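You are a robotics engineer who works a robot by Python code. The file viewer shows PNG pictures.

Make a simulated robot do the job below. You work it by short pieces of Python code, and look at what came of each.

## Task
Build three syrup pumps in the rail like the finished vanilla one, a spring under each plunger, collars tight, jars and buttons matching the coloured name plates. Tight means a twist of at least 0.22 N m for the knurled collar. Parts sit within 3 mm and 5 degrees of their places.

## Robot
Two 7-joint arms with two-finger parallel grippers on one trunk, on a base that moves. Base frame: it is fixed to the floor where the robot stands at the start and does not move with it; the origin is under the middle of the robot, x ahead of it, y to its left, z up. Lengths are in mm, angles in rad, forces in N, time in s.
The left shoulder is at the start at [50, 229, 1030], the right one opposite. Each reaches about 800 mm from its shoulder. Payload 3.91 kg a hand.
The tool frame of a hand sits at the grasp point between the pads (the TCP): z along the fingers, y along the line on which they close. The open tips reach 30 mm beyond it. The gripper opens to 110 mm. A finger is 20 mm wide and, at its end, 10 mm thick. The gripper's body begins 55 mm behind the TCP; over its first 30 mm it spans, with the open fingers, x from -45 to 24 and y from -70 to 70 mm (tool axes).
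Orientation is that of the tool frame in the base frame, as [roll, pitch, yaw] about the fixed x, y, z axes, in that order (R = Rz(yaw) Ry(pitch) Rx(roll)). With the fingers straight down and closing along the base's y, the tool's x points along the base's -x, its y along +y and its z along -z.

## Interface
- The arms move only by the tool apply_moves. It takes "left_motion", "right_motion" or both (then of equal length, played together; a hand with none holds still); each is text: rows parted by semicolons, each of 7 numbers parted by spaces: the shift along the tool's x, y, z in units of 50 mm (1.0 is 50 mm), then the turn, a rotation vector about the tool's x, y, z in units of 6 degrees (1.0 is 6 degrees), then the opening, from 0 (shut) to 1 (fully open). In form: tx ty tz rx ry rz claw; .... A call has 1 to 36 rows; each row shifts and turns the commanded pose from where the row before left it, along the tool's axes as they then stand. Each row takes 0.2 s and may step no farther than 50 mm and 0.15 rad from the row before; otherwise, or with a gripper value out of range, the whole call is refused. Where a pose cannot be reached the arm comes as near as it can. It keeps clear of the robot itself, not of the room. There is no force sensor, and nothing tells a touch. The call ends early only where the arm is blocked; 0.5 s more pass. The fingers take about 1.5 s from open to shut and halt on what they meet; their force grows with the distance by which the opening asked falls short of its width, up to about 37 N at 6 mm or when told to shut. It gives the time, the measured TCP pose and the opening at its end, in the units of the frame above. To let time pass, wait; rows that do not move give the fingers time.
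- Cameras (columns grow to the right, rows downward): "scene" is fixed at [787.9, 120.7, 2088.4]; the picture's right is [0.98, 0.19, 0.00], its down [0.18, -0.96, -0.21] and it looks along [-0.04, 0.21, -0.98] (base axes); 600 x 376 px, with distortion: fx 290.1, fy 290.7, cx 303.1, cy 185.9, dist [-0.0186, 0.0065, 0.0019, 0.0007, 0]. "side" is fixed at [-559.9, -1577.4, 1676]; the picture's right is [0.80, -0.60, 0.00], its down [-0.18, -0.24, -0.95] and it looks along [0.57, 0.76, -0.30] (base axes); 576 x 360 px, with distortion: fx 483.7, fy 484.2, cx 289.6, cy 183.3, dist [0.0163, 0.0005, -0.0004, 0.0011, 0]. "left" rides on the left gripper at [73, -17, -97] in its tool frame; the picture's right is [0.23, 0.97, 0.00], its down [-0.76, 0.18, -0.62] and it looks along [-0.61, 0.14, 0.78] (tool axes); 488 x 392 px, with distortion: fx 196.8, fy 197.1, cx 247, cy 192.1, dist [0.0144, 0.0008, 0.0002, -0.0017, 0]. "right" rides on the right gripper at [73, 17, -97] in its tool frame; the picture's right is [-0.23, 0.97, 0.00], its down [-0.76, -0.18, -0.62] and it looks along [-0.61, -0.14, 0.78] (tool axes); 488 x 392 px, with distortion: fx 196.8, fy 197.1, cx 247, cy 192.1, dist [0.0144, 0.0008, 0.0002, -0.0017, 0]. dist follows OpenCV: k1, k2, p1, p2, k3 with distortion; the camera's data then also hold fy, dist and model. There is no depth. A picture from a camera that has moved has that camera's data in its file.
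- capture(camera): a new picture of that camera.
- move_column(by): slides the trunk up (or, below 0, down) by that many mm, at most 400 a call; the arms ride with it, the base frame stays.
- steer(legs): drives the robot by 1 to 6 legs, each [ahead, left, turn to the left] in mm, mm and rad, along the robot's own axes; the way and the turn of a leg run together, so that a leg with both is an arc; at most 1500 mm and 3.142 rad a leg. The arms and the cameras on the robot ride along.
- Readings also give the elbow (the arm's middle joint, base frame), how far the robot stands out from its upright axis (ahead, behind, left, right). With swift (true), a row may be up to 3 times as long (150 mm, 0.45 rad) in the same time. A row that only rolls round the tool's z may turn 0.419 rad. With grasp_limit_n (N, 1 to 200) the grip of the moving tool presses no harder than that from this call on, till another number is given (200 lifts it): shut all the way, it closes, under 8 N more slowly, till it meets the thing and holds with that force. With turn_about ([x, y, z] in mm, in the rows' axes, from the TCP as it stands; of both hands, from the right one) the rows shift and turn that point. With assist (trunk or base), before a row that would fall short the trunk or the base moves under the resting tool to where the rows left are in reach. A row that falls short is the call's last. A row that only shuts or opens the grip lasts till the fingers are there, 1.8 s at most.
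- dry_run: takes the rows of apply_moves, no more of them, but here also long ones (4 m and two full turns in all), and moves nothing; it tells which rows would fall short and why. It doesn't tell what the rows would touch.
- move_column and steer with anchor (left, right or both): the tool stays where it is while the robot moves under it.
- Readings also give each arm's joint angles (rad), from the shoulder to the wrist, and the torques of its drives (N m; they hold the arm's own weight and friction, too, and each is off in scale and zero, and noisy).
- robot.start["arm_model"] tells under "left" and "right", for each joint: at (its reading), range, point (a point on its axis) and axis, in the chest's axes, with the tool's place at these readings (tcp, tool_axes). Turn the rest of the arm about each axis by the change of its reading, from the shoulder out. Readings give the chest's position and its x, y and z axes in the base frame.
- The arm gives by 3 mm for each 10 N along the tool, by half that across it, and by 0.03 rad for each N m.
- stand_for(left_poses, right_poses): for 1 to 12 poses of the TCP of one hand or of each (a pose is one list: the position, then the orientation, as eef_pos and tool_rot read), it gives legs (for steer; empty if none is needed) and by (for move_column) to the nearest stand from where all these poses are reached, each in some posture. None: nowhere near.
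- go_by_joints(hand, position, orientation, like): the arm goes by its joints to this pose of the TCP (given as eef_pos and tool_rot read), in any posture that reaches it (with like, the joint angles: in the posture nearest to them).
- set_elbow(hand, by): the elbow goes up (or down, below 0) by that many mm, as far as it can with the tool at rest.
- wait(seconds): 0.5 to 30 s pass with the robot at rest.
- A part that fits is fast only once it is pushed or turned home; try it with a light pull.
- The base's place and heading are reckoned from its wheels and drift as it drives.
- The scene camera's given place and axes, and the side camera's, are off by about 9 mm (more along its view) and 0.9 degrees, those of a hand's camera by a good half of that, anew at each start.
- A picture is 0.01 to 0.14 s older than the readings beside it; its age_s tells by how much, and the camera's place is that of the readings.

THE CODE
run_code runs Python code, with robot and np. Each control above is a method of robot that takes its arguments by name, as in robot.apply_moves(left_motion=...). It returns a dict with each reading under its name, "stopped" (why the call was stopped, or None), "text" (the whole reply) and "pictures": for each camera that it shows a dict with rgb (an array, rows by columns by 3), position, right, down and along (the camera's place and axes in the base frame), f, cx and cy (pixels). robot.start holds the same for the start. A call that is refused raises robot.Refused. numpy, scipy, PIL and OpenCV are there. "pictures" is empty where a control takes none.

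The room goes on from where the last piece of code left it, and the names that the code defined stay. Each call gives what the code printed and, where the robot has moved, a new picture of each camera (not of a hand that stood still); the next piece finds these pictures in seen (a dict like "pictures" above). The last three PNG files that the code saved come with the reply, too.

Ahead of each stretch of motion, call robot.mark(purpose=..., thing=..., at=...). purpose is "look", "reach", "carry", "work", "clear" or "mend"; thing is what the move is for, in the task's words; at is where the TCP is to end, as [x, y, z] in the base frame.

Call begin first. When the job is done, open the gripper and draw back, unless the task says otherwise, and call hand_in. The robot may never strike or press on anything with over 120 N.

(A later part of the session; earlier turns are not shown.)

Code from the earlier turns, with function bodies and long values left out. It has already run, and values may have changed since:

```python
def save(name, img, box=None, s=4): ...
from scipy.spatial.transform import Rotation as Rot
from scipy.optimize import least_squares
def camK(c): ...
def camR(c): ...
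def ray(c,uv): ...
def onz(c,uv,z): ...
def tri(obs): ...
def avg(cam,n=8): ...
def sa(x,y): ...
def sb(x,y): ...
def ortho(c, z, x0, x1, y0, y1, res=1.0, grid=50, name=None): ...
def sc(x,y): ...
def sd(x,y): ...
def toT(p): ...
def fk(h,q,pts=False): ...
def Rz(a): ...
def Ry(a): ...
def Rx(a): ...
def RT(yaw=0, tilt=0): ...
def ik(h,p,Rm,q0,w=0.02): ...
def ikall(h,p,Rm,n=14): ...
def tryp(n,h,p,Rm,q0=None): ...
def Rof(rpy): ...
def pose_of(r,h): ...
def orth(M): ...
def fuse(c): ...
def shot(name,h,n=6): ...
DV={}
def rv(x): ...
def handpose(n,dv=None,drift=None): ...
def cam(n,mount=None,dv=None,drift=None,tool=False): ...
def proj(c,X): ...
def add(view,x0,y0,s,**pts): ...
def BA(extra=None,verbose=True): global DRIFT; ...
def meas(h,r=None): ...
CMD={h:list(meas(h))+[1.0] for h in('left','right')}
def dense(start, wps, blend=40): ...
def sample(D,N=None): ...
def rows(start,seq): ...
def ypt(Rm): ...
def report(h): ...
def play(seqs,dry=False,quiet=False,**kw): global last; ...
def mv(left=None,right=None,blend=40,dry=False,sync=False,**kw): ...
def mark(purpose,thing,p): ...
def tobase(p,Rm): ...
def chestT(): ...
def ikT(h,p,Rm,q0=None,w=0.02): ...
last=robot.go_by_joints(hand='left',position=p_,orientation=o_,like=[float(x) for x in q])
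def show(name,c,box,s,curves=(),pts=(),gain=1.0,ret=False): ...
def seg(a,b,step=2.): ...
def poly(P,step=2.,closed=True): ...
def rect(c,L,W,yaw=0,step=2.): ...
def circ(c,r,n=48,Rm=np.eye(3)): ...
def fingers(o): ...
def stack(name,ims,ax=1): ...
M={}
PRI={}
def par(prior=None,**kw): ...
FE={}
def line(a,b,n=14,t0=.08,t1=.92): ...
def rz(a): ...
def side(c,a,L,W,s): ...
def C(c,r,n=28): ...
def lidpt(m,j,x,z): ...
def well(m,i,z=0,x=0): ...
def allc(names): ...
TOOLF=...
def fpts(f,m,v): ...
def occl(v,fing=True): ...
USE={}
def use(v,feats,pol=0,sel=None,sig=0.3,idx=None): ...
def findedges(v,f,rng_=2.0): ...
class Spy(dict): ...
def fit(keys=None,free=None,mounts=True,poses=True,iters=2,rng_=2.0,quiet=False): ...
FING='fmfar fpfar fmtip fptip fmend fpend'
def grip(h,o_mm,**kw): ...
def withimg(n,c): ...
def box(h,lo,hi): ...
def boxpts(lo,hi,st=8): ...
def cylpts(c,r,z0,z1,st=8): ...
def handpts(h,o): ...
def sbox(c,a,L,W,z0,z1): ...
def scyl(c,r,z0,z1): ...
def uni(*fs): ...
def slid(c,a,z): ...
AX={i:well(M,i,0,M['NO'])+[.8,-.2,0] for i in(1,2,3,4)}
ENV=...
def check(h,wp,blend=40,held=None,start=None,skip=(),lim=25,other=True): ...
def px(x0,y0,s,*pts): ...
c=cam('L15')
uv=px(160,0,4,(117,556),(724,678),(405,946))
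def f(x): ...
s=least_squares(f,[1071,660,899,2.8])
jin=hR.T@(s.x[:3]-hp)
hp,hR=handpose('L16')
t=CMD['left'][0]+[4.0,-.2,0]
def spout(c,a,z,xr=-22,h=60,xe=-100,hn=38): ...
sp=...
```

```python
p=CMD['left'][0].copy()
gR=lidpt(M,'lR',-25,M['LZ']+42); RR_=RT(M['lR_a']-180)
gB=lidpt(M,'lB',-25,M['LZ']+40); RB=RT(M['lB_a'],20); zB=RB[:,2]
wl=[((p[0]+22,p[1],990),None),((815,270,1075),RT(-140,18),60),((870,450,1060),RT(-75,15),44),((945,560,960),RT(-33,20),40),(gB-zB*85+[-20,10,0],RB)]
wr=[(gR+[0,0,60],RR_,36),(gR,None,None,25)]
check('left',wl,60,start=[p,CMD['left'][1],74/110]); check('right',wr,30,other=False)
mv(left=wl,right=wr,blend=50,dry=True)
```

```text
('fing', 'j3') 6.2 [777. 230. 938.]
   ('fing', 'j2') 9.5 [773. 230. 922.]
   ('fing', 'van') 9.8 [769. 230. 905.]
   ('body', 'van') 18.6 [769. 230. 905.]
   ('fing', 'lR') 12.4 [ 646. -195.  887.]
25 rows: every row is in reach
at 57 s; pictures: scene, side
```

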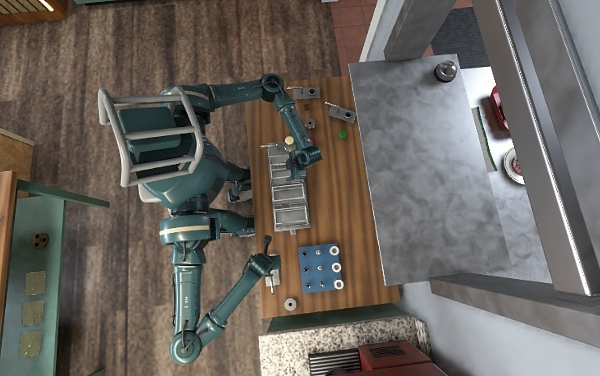

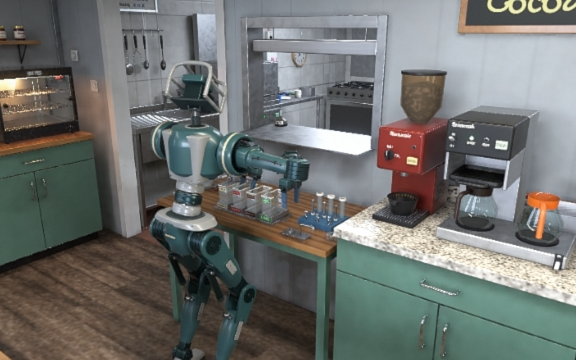

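```python
CMD['right'][0]=CMD['right'][0]+[-1.0,-.6,-.3]; CMD['right'][1]=rv([.002,.003,-.0035])@CMD['right'][1]
mark('clear','cherry jar',wl[0][0])
play({'left':[(p,CMD['left'][1],74/110.)]*2},quiet=True)
mark('reach','lids',wl[-1][0])
mv(left=wl,right=wr,blend=50)
shot('L18','left'); shot('R4','right')
lids=lambda j:[j+s for s in('F','L','B','R','hole')]
show('a.png',cam('L18'),(0,0,488,280),3.5,allc(lids('lB')+['green']))
show('b.png',cam('R4'),(0,0,488,280),3.5,allc(lids('lR')))
```

```text
t 62.9 25 rows
left at [981.7 554.4 910.8] yaw/tilt/roll [-26.48  19.82  -0.26] err [0.2 1.2 0.4] [-2.  5.  2.] open 40.7 q [1.375, 0.906, -1.536, 1.265, 1.539, -1.077, -0.133] tq [13.87, 1.84, 6.21, 1.2, 0.03, 0.3, 0.1] elbow [ 636.  663. 1135.]
right at [ 646.3 -199.3  834.3] yaw/tilt/roll [-87.84   0.29   0.21] err [0.4 0.2 1.7] [-5. -4. -2.] open 36.3 q [1.379, 1.717, -1.998, 2.234, -1.967, 1.079, -0.979] tq [3.4, -0.05, 5.26, 2.08, 0.0, -0.13, -0.22] elbow [ 423. -338. 1170.]
at 63 s; pictures: scene, right, left, side, a.png, b.png
```

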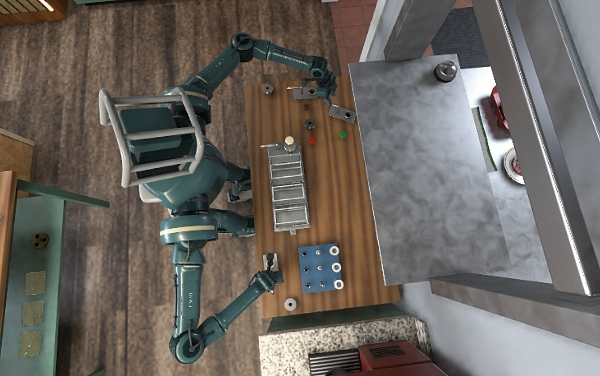

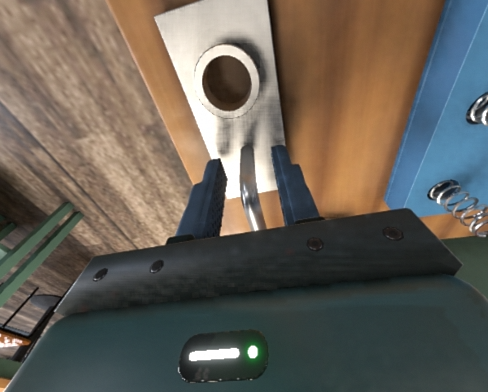

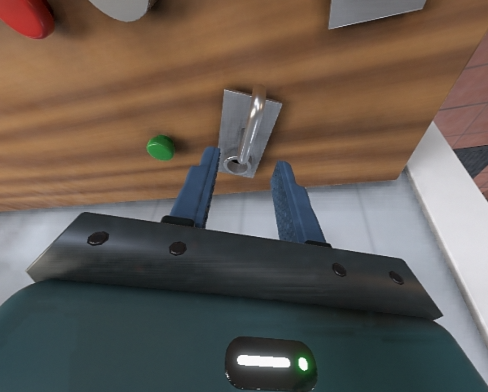

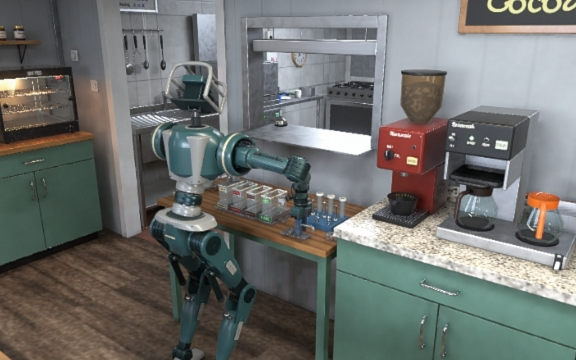

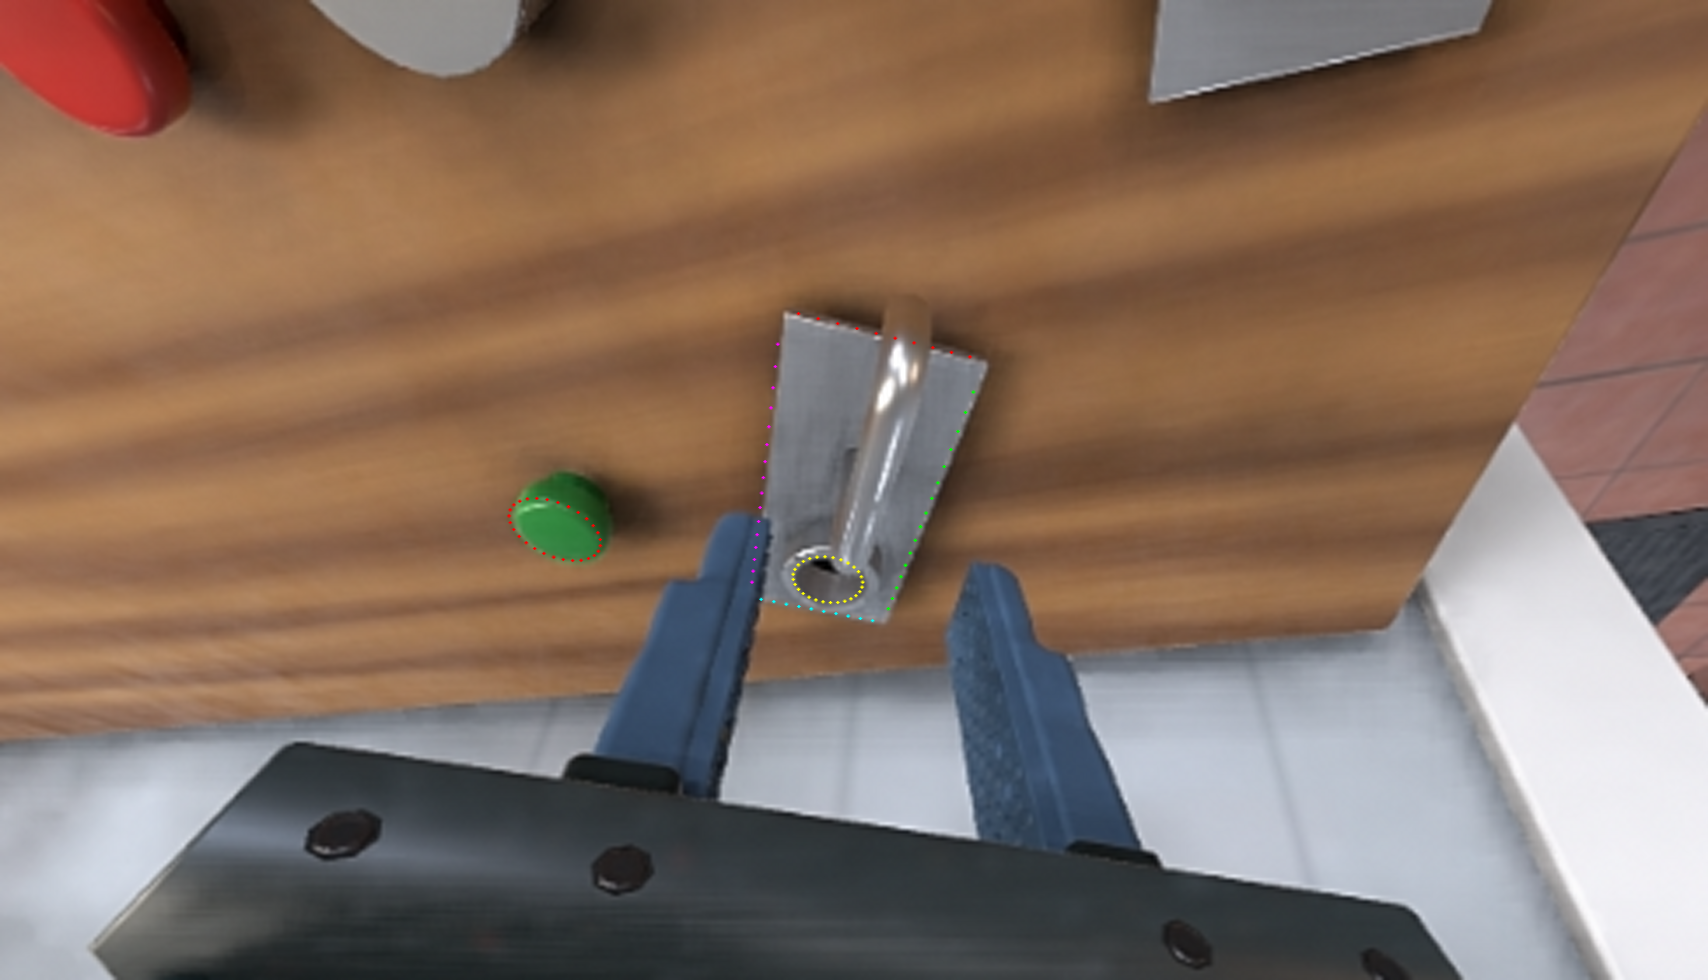

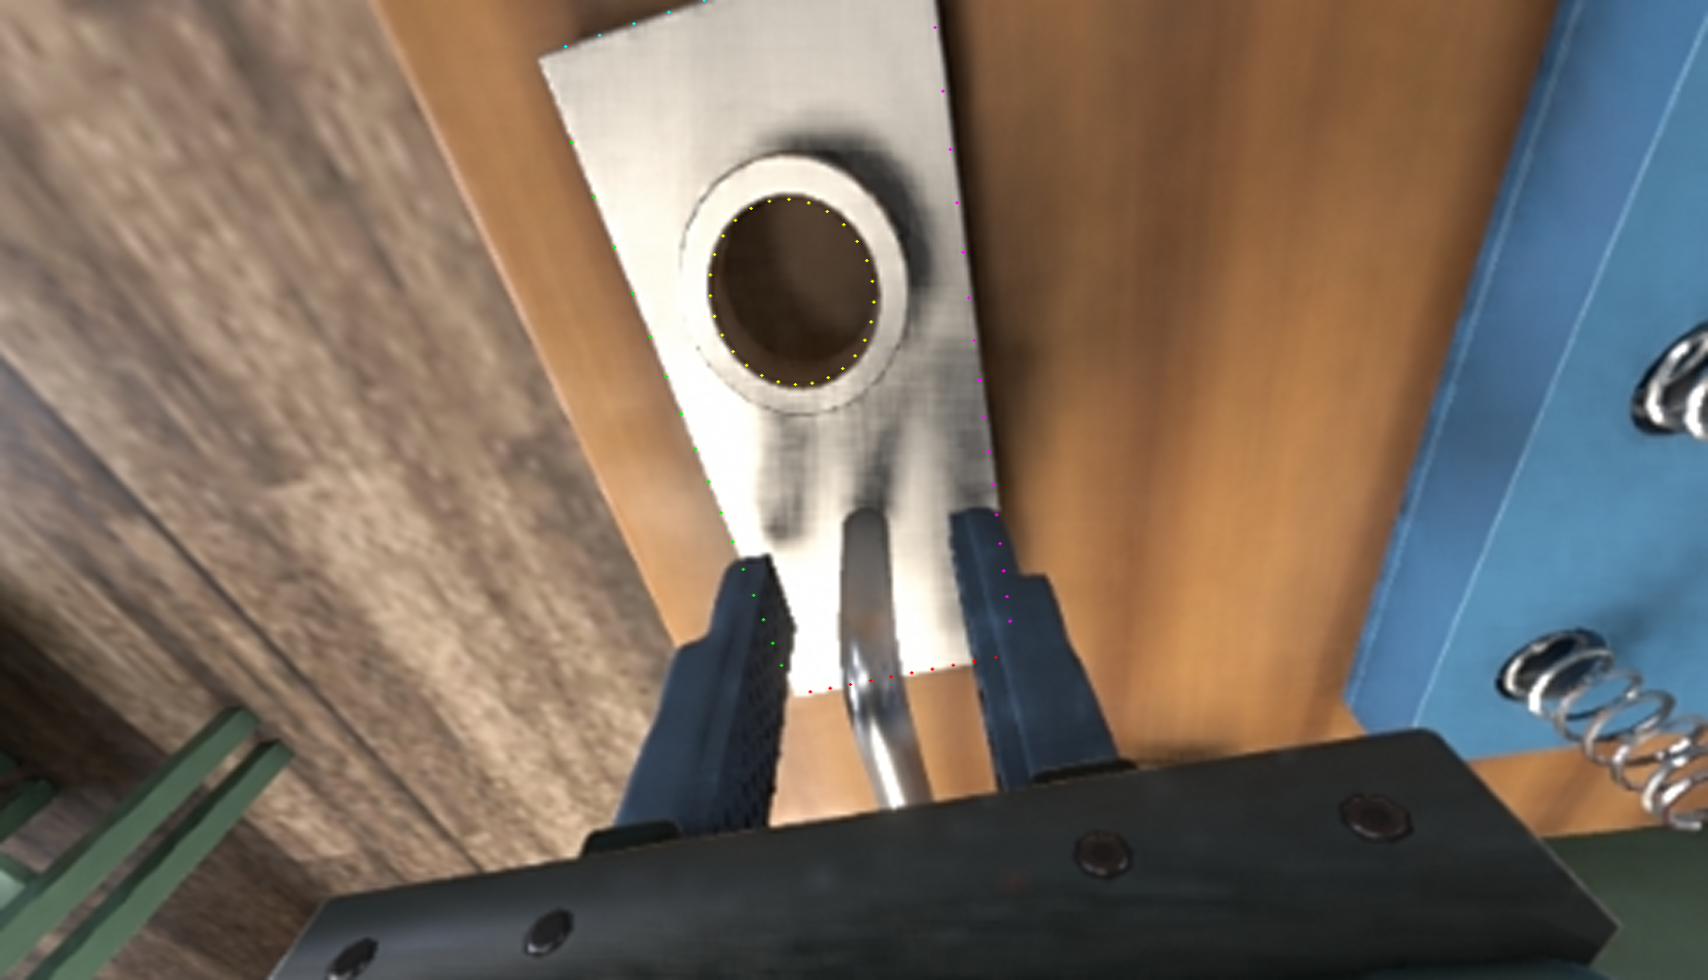

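```python
use('R4','lRF lRL lRB lRR',1); use('R4','lRhole',-1); use('R4',FING,sig=.5)
use('L18','lBB lBR lBL lAB',0,sig=.4); use('L18','green red colM',0,'far',.4)
fit(quiet=True)
gB=lidpt(M,'lB',-25,M['LZ']+40)+[0,-.4,0]; RB=RT(M['lB_a'],20)
mark('reach','lids',gB)
mv(left=[(gB-RB[:,2]*45,RB,36,35),(gB,None,None,25)],right=[(CMD['right'][0]+[0,0,-.5],None,0)],grasp_limit_n=200)
shot('L19','left')
grip('left',0)
shot('L20','left'); shot('R5','right')
show('a.png',cam('L20'),(100,0,400,280),4,allc(lids('lB')))
show('b.png',cam('R5'),(100,0,400,280),4,allc(lids('lR')))
print(last['right_opening'])
```

```text
BR=16.36(0.2) BZ=801.25(0.6) CR=25.09(0.1) CZ=804.03(0.5) Ch=5.91(0.1) JL=130.79(0.2) JW=60.60(0.1) JZ=900.05(0.4) JZW=912.27(0.4) LL=132.72(0.2) LW=60.36(0.1) LZ=790.86(0.5) NO=28.36(0.1) NRi=14.06(0.1) NRo=19.07(0.4) NZ=805.38(0.7) VBZ=1003.83(0.5) VCZ=943.58(0.4) VZ=915.64(0.5) WL=142.89(0.4) WP=96.18(0.1) WW=74.13(0.3) WZ=817.46(0.6) W_a=0.25(0.1) W_u=752.34(0.3) W_v=37.42(0.4) YR=18.11(0.2) YZ=902.67(0.8) Yi=9.37(0.2) brown_u=876.72(0.6) brown_v=569.37(0.5) ce_a=3.03(0.2) ce_u=1073.42(0.7) ce_v=660.97(0.3) ch_a=-1.10(0.1) ch_u=763.73(0.2) ch_v=458.27(0.2) colL_u=696.38(0.3) colL_v=686.35(0.4) colM_u=885.27(0.3) colM_v=480.35(0.3) colR_u=713.25(0.4) colR_v=-321.76(0.7) cy1_u=914.32(0.6) cy1_v=-121.90(0.6) cy2_u=914.69(0.5) cy2_v=-187.05(0.8) cy3_u=915.38(0.6) cy3_v=-251.89(0.9) fgap=0.85(0.1) ftip=29.92(0.3) fw=9.77(0.1) green_u=1035.18(0.6) green_v=410.27(0.6) j1_a=0.33(0.2) j1_u=753.02(0.2) j1_v=38.00(0.3) j2_a=0.21(0.1) j2_u=752.34(0.2) j2_v=133.14(0.2) lA_a=-3.02(0.3) lA_u=886.49(0.3) lA_v=648.85(0.3) lB_a=-26.59(0.2) lB_u=1050.10(0.5) lB_v=519.59(0.3) lR_a=92.37(0.1) lR_u=645.09(0.3) lR_v=-174.49(0.3) li_a=21.79(0.1) li_u=684.44(0.2) li_v=573.97(0.2) red_u=887.55(0.4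) red_v=394.54(0.3)
mount {'left': array([ 0.74,  0.93, -2.24,  2.2 ,  8.93,  7.74]), 'right': array([ 0.62, -0.09, -2.76, -0.62,  0.19,  1.92])} [0.18 0.12 0.33 0.6  0.89 0.65 0.22 0.17 0.36 0.92 1.1  0.87]
L2:w2B 7 -0.67/0.46 | S:chF 10 -0.44/0.10 | S:chR 16 -0.63/0.08 | S:liF 10 -0.42/0.08 | S:liR 16 -0.64/0.03 | L5:w1B 8 0.68/0.11 | R4:fpfar 14 1.05/0.07 | R4:fptip 6 -0.86/0.13
t 64.2 5 rows
left at [1028.9  532.8  831.5] yaw/tilt/roll [-26.36  19.82  -0.32] err [1.1 2.4 0.6] [-3.  5.  2.] open 35.9 q [1.25, 0.63, -1.522, 0.848, 1.578, -0.963, -0.302] tq [14.98, 1.62, 5.01, 1.07, 0.09, 0.32, 0.06] elbow [ 683.  603. 1093.]
right at [ 646.1 -199.9  831.9] yaw/tilt/roll [-87.78   0.29   0.26] err [ 0.3 -0.4 -0.2] [-5. -5. -1.] open 10.6 q [1.377, 1.712, -1.998, 2.231, -1.967, 1.077, -0.977] tq [3.1, -0.41, 5.61, 2.1, 0.07, -0.12, -0.22] elbow [ 426. -341. 1174.]
t 64.9 1 rows
left at [1028.9  532.3  831.5] yaw/tilt/roll [-26.36  19.82  -0.26] err [1.1 2.  0.6] [-2.  5.  2.] open 11.0 q [1.25, 0.632, -1.522, 0.85, 1.574, -0.962, -0.3] tq [15.5, 1.84, 4.5, 1.15, 0.16, 0.25, 0.11] elbow [ 683.  603. 1093.]
10.6
at 65 s; pictures: scene, right, left, side, a.png, b.png
```

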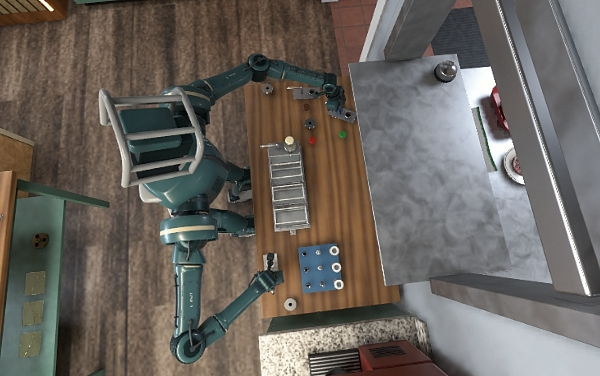

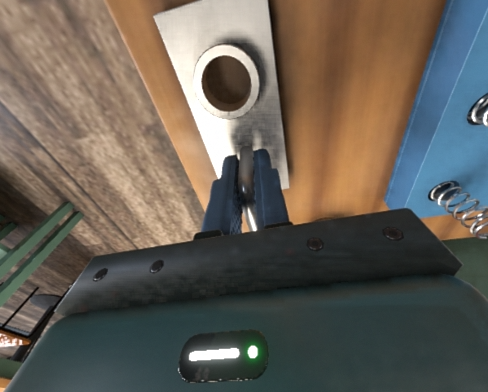

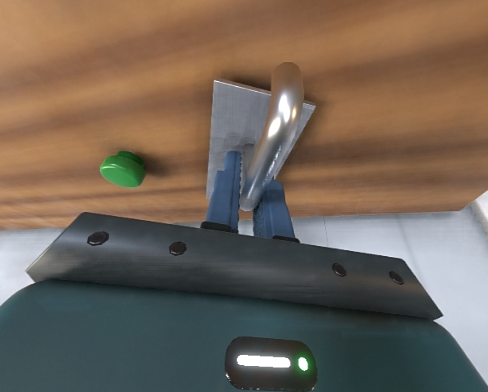

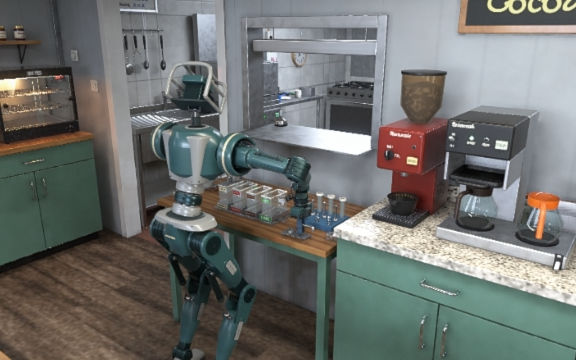

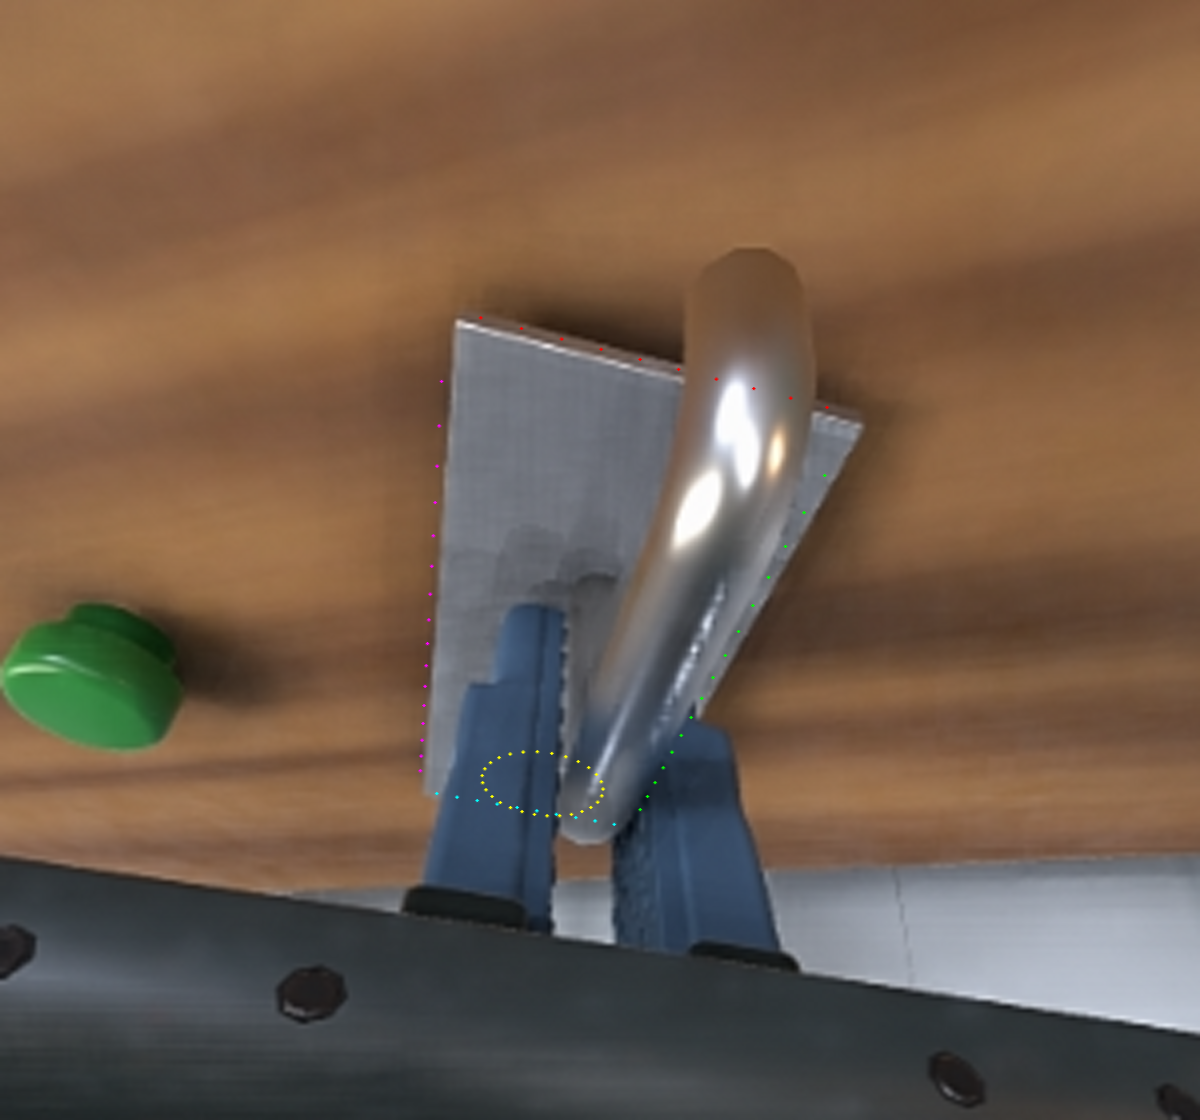

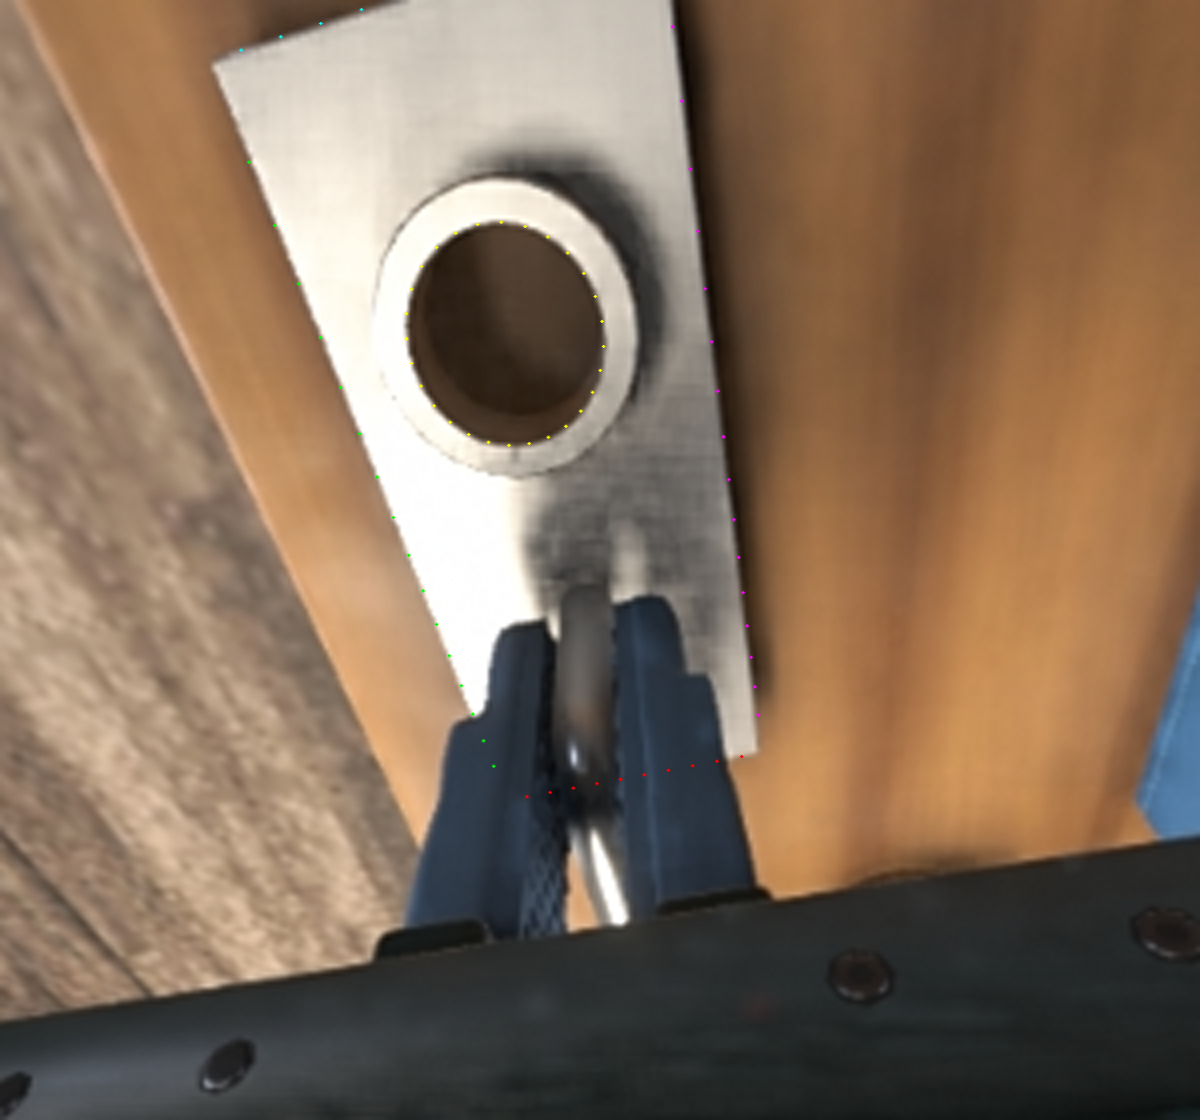

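```python
def hpose(m,n): return np.array([m[n+'x'],m[n+'y'],m[n+'z']]), rv(np.array([m[n+'rx'],m[n+'ry'],m[n+'rz']])/57.2958)@HR[n]
HR={}
def held_def(n,view,pw,Rw,curves,sp=3.,sr=2.):
    hp,hR=handpose(view); t=hR.T@(pw-hp); HR[n]=hR.T@Rw
    par(sp,**{n+'x':t[0],n+'y':t[1],n+'z':t[2]}); par(sr,**{n+'rx':0,n+'ry':0,n+'rz':0})
    for k,fn in curves.items():
        FE[n+k]=lambda m,o,fn=fn,n=n: (lambda t,Q: t+fn(m)@Q.T)(*hpose(m,n)); TOOLF.add(n+k)
    return [n+a for a in('x','y','z','rx','ry','rz')]
def held_world(n,view):
    hp,hR=handpose(view); t,Q=hpose(M,n); return hp+hR@t,hR@Q
def eul(Q): return Rot.from_matrix(Q).as_euler('xyz',degrees=True)
LIDC={s:(lambda m,s=s: side((0,0,0),0,m['LL'],m['LW'],s)) for s in'FLBR'}; LIDC['hole']=lambda m: C((m['NO'],0,m['NZ']-m['LZ']),m['NRi'])
fR=held_def('hR','R5',lidpt(M,'lR',0,M['LZ']),rz(M['lR_a']),LIDC)
use('R5','hRF hRL hRB hRR',1); use('R5','hRhole',-1)
fit([k for k in USE if k[0]=='R5'],free=fR,mounts=False,poses=False); pw,Qw=held_world('hR','R5'); print(pw,eul(Qw))
for k in[k for k in USE if k[0]=='R5']: USE.pop(k)
def place_pose(n,pw,Qw):
    t,Q=hpose(M,n); Rh=Qw@Q.T; return np.array(pw)-Rh@t,Rh
J1=np.array([M['j1_u'],M['j1_v']-.3,M['VZ']]); pt,Rt=place_pose('hR',J1+[0,0,30],rz(.25)); print(pt,ypt(Rt))
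g=CMD['right'][0]
wp=[(g+[0,0,40],None,None,30),((680,-165,995),RT(-125)),((pt[0]-4,pt[1]-25,1005),RT(-174)),(pt,Rt)]
tt,QQ=hpose(M,'hR'); heldlid=lambda n:(lambda t,Q: t+np.vstack([boxpts((-66.5,-30.3,-3),(66.5,30.3,0)),boxpts((-61,-25,-13),(61,25,-3)),boxpts((-100,-5,30),(-20,5,60))])@Q.T)(*hpose(M,n))
ENV.pop('lR'); check('right',wp,50,heldlid('hR'))
r=mv(right=wp,blend=50,dry=True)
if 'every row' in r['text']:
    mark('carry','lid',pt); mv(right=wp,blend=50); shot('R6','right')
    stack('a.png',[show(0,cam('R6'),(100,0,400,280),3,allc(['j1F','j1L','j1B','j1R','j2F','j2L','j2B','j2R']),ret=1),show(0,cam('R6',tool=True),(100,0,400,280),3,[FE['hR'+s](M,0) for s in LIDC],ret=1)])
```

```text
hRrx=0.13(0.4) hRry=-0.30(0.4) hRrz=0.41(0.1) hRx=25.78(0.1) hRy=-0.06(0.1) hRz=41.93(0.4)
R5:hRL 12 0.09/0.07 | R5:hRB 3 0.13/0.02 | R5:hRR 13 0.06/0.07 | R5:hRhole 28 -0.25/0.03
[ 644.97 -174.79  790.55] [ 0.13  0.29 91.96]
[727.26  37.66 987.58] [-179.48    0.03    0.35]
   ('held', 'table') 0.6 [ 646. -199.  833.]
   ('held', 'j1') 21.6 [727.  38. 988.]
15 rows: every row is in reach
t 68.3 15 rows
right at [728.   37.9 987.7] yaw/tilt/roll [-179.17   -0.06    0.72] err [0.7 0.2 0.1] [-6. -2.  5.] open 10.6 q [1.7, 0.888, -1.709, 2.288, -1.538, 1.501, 1.398] tq [10.19, -1.95, 7.22, -0.78, -0.19, -0.18, -0.23] elbow [ 658. -254. 1199.]
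at 68 s; pictures: scene, right, side, a.png
```

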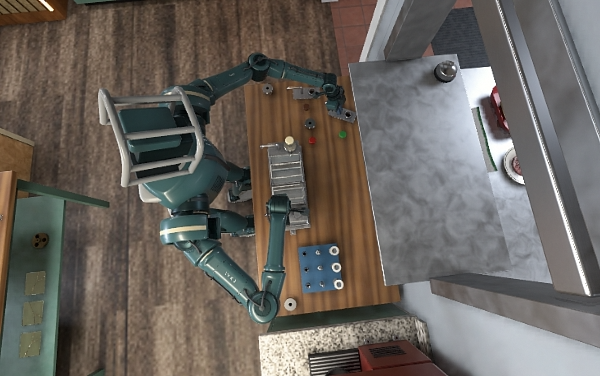

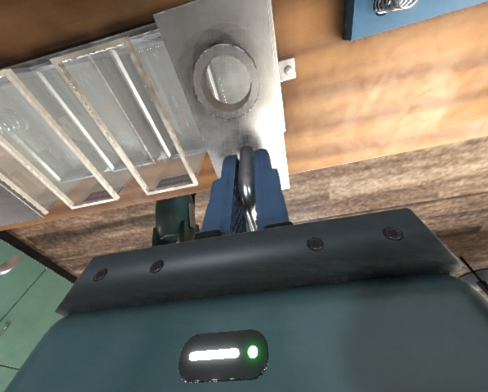

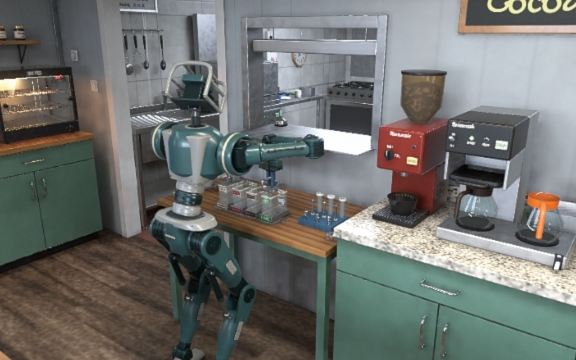

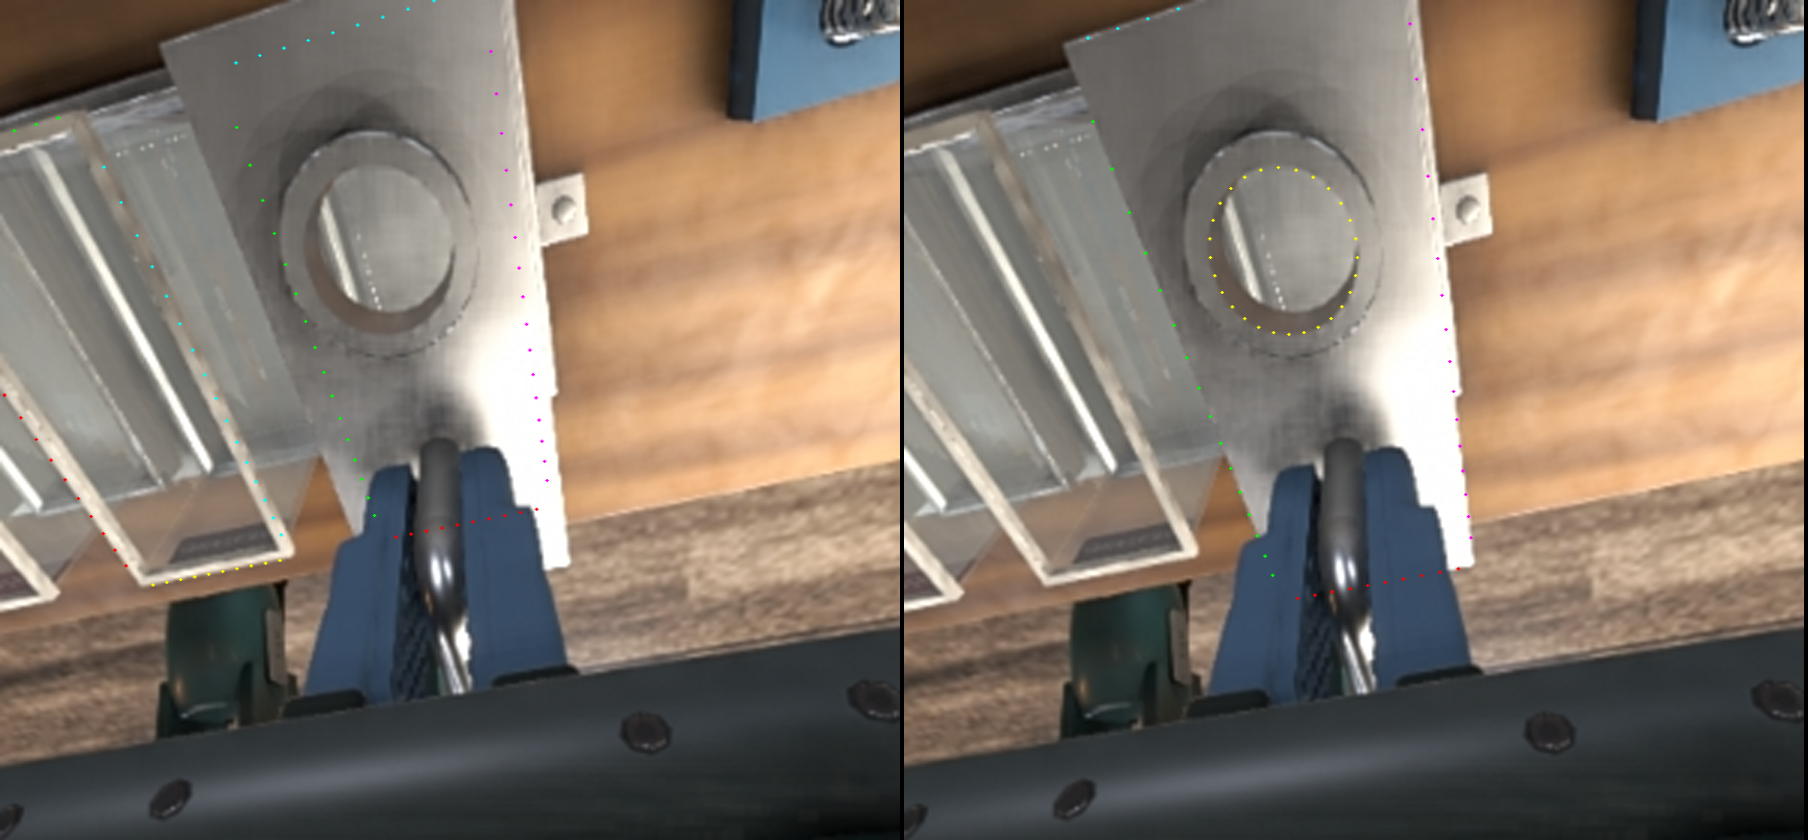

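```python
use('R6','j2F j2L j3F j3L',1,sig=.4); use('R6','j2R',1,sig=.5,idx=list(range(0,7)))
fit(quiet=True)
pw,Qw=held_world('hR','R6'); print(pw,eul(Qw),DV['R6'])
def correct(h,n,view,pw_t,Qw_t,gain=1.):
    # command that brings the held part to (pw_t,Qw_t), allowing for the arm's present offset
    hp,hR=handpose(view); pt,Rt=place_pose(n,pw_t,Qw_t)
    return pt-(hp-CMD[h][0])*gain, rv(-gain*Rot.from_matrix(hR@CMD[h][1].T).as_rotvec())@Rt
J1=np.array([M['j1_u']-.2,M['j1_v']-.3,M['VZ']])
pt,Rt=correct('right','hR','R6',J1,rz(.25),.8); print(pt,ypt(Rt))
mark('carry','lid',pt)
mv(right=[(pt+[0,0,16],Rt,None,14),(pt+[0,0,-1.5],None,None,8)]); shot('R7','right')
pw,Qw=held_world('hR','R7'); print(pw,eul(Qw))
stack('a.png',[show(0,cam('R7'),(50,0,350,280),3,[rect(J1,M['LL'],M['LW'],.25,5)]+allc(['j2F','j2L','j2B','j2R']),ret=1),show(0,cam('R7',tool=True),(100,0,400,280),3,[FE['hR'+s](M,0) for s in LIDC],ret=1)])
```

```text
BR=16.36(0.2) BZ=801.24(0.6) CR=25.10(0.1) CZ=804.03(0.5) Ch=5.91(0.1) JL=130.78(0.2) JW=60.59(0.1) JZ=900.05(0.4) JZW=912.21(0.4) LL=132.72(0.2) LW=60.36(0.1) LZ=790.84(0.5) NO=28.35(0.1) NRi=14.07(0.1) NRo=19.08(0.4) NZ=805.35(0.7) VBZ=1003.80(0.5) VCZ=943.55(0.4) VZ=915.61(0.5) WL=142.91(0.4) WP=96.19(0.1) WW=74.14(0.3) WZ=817.42(0.6) W_a=0.25(0.1) W_u=752.37(0.3) W_v=37.41(0.4) YR=18.11(0.2) YZ=902.66(0.7) Yi=9.37(0.2) brown_u=876.72(0.6) brown_v=569.37(0.5) ce_a=3.04(0.2) ce_u=1073.42(0.7) ce_v=660.98(0.3) ch_a=-1.10(0.1) ch_u=763.74(0.2) ch_v=458.27(0.2) colL_u=696.39(0.3) colL_v=686.35(0.4) colM_u=885.28(0.3) colM_v=480.36(0.3) colR_u=713.30(0.4) colR_v=-321.73(0.7) cy1_u=914.35(0.6) cy1_v=-121.90(0.6) cy2_u=914.72(0.5) cy2_v=-187.06(0.8) cy3_u=915.41(0.6) cy3_v=-251.90(0.9) fgap=0.84(0.1) ftip=29.91(0.3) fw=9.76(0.1) green_u=1035.21(0.6) green_v=410.28(0.6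) j1_a=0.33(0.2) j1_u=753.05(0.2) j1_v=38.00(0.3) j2_a=0.23(0.1) j2_u=752.37(0.2) j2_v=133.14(0.2) j3_a=0.61(0.6) j3_u=752.99(0.4) j3_v=229.72(0.6) lA_a=-3.02(0.3) lA_u=886.50(0.3) lA_v=648.86(0.3) lB_a=-26.59(0.2) lB_u=1050.13(0.5) lB_v=519.59(0.3) lR_a=92.38(0.1) lR_u=645.11(0.3) lR_v=-174.51(0.3) li_a=21.79(0.1) li_u=684.45(0.2) li_v=573.96(0.2) red_u=887.57(0.4) red_v=394.53(0.3)
mount {'left': array([ 0.73,  0.93, -2.22,  2.17,  8.9 ,  7.7 ]), 'right': array([ 0.61, -0.08, -2.76, -0.55,  0.12,  1.93])} [0.18 0.12 0.33 0.6  0.89 0.64 0.22 0.16 0.36 0.9  1.07 0.86]
L2:w2B 7 -0.70/0.43 | S:chF 10 -0.46/0.09 | S:chR 16 -0.63/0.08 | S:liF 10 -0.44/0.07 | S:liR 16 -0.64/0.03 | L5:w1B 8 0.67/0.12 | R4:fpfar 14 1.04/0.06 | R4:fptip 6 -0.85/0.13
[753.63  37.39 946.58] [-0.33 -0.03  0.5 ] [-0.17 -0.03  0.16  0.12  0.1   0.04]
[726.61  37.8  956.8 ] [-179.68    0.05    0.08]
t 69.5 5 rows
right at [725.5  38.2 956. ] yaw/tilt/roll [-179.34    0.17    0.21] err [-1.2  0.4  0.7] [-2.  2.  6.] open 10.6 q [1.627, 0.89, -1.751, 2.285, -1.632, 1.449, 1.4] tq [8.59, -1.76, 5.81, 0.68, -0.22, -0.19, -0.19] elbow [ 660. -252. 1186.]
[751.48  38.25 914.57] [0.22 0.07 0.44]
at 70 s; pictures: scene, right, side, a.png
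```

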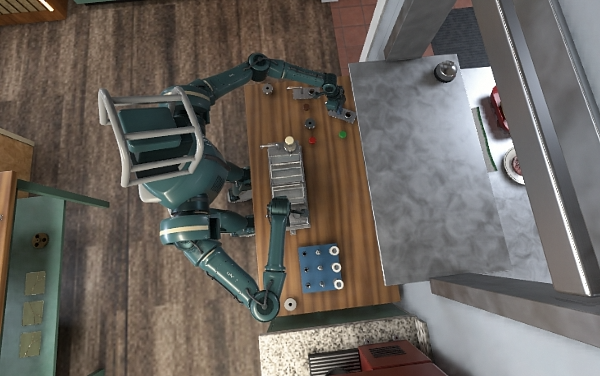

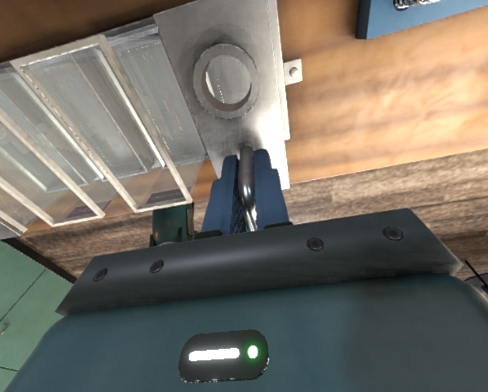

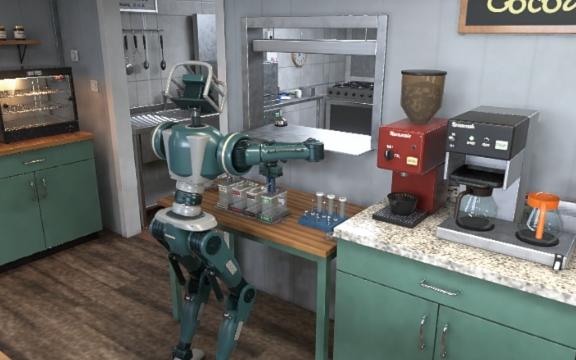

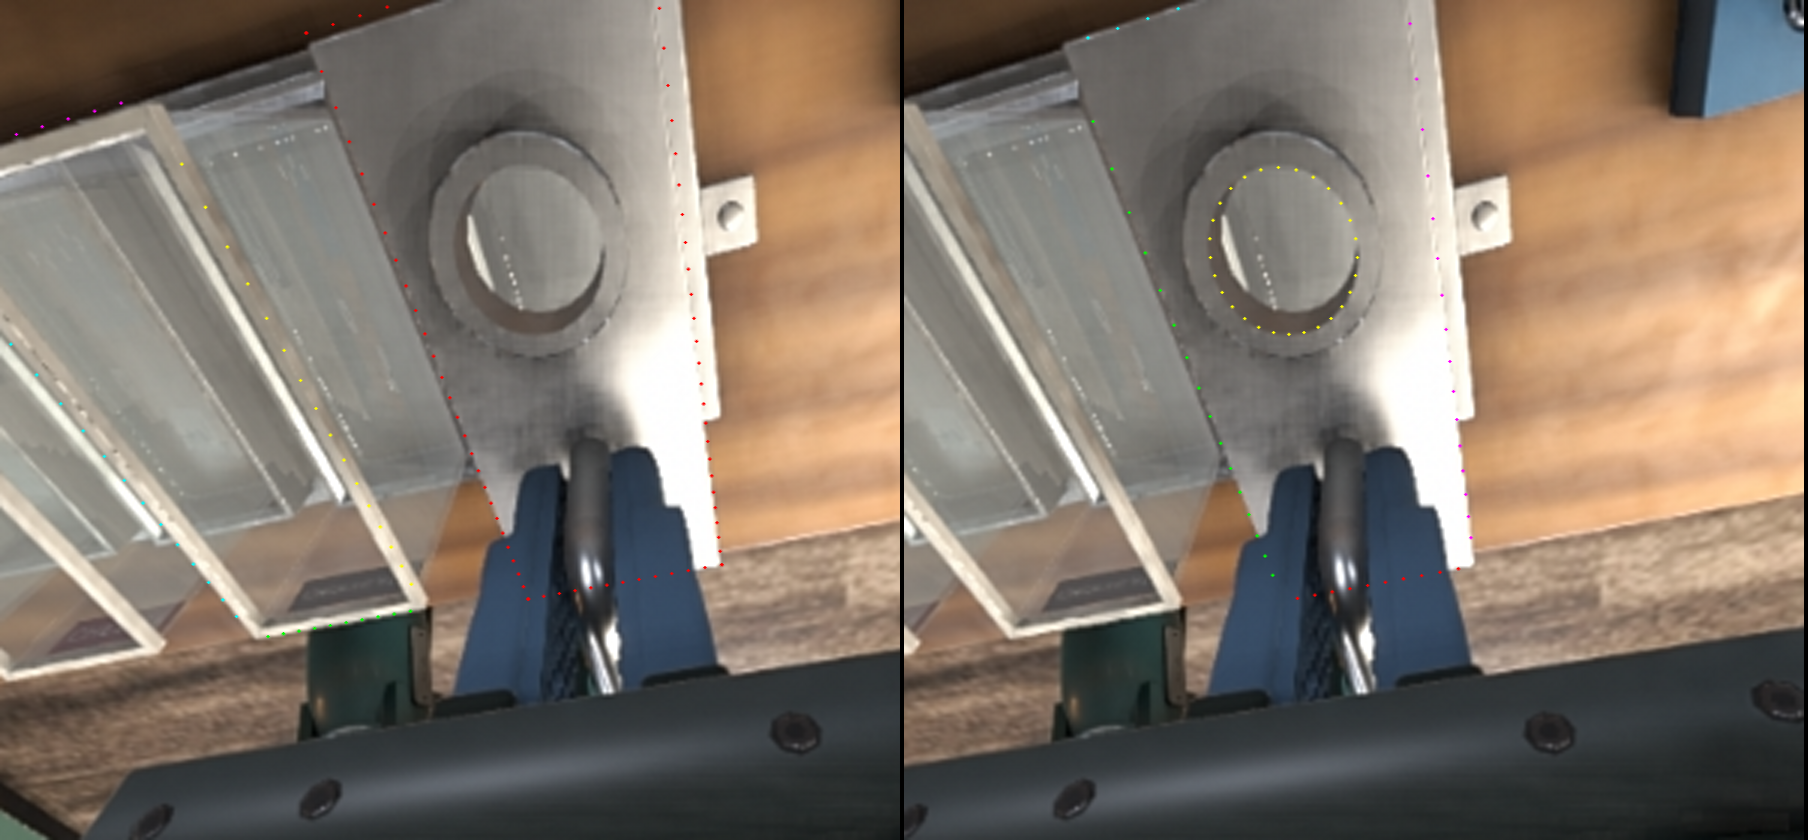

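```python
p=CMD['right'][0].copy()
mark('clear','lid',p+[0,0,70])
play({'right':[(p+[0,0,1],CMD['right'][1],32/110.)]*2},quiet=True)
mv(right=[(p+[4,0,55],None,44)]); shot('R8','right')
ENV['l1']=slid(well(M,1)+[.7,.3,0],.2,915.5)
for i in(1,2,3):
    w=well(M,i); par(3,**{'k%d_u'%i:w[0]+.6,'k%d_v'%i:w[1]+.2,'k%d_a'%i:0.25})
    for s in'FLBR': FE['k%d%s'%(i,s)]=lambda m,i=i,s=s: side((m['k%d_u'%i],m['k%d_v'%i],m['k%d_z'%i]),m['k%d_a'%i],m['LL'],m['LW'],s)
    par(2,**{'k%d_z'%i:M['VZ']})
    FE['k%dhole'%i]=lambda m,i=i: C(lidpt(m,'k%d'%i,m['NO'],m['k%d_z'%i]+m['NZ']-m['LZ']),m['NRi'])
    FE['k%dneck'%i]=lambda m,i=i: C(lidpt(m,'k%d'%i,m['NO'],m['k%d_z'%i]+m['NZ']-m['LZ']),m['NRo'])
fB=held_def('hB','L20',lidpt(M,'lB',0,M['LZ'])+[.7,1.3,0],rz(M['lB_a']),LIDC,sr=1)
PRI['hBrx']=(0,.2);PRI['hBry']=(0,.2)
use('L20','hBR',0,idx=list(range(4,16))); use('L20','hBL',0,idx=list(range(0,6))); use('L20','hBF',-1,idx=[0,1,2,3,4,9])
fit([k for k in USE if k[0]=='L20'],free=fB,mounts=False,poses=False,rng_=2.5); pw,Qw=held_world('hB','L20'); print(pw,eul(Qw))
for k in[k for k in USE if k[0]=='L20']: USE.pop(k)
stack('a.png',[show(0,cam('R8'),(80,0,330,220),3.5,allc(lids('k1')+['j2F','j2L','j2B','j2R']),ret=1),show(0,cam('L20',tool=True),(190,50,340,230),5,[FE['hB'+s](M,0) for s in 'FLBR'],ret=1)])
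def tube(c,r,z0,z1): return [circ((c[0],c[1],z),r,40) for z in(z0,z1)]
cy=[(M['cy%d_u'%i],M['cy%d_v'%i]) for i in(1,2,3)]
stack('b.png',[show(0,cam('L5'),(0,150,100,250),8,tube(cy[0],12,805,892)+tube(cy[0],18.1,892.6,902.6),ret=1),show(0,cam('L17'),(50,20,160,130),7,tube(AX[4],12,820,825),ret=1)])
```

```text
t 71.9 3 rows
right at [ 729.9   38.4 1009.8] yaw/tilt/roll [-179.57    0.06    0.15] err [-0.7  0.6 -0.5] [-1.  0.  2.] open 43.9 q [1.726, 0.894, -1.649, 2.276, -1.471, 1.543, 1.388] tq [10.16, -1.58, 6.55, -0.87, 0.0, -0.04, -0.25] elbow [ 659. -252. 1208.]
hBrx=-0.00(0.2) hBry=0.01(0.2) hBrz=-0.05(0.3) hBx=-9.75(2.8) hBy=0.15(0.2) hBz=45.89(1.1)
L20:hBR 8 0.00/0.09 | L20:hBL 6 -0.03/0.01
[1050.86  520.93  791.51] [ -0.01   0.01 -26.55]
at 72 s; pictures: scene, right, side, a.png, b.png
```

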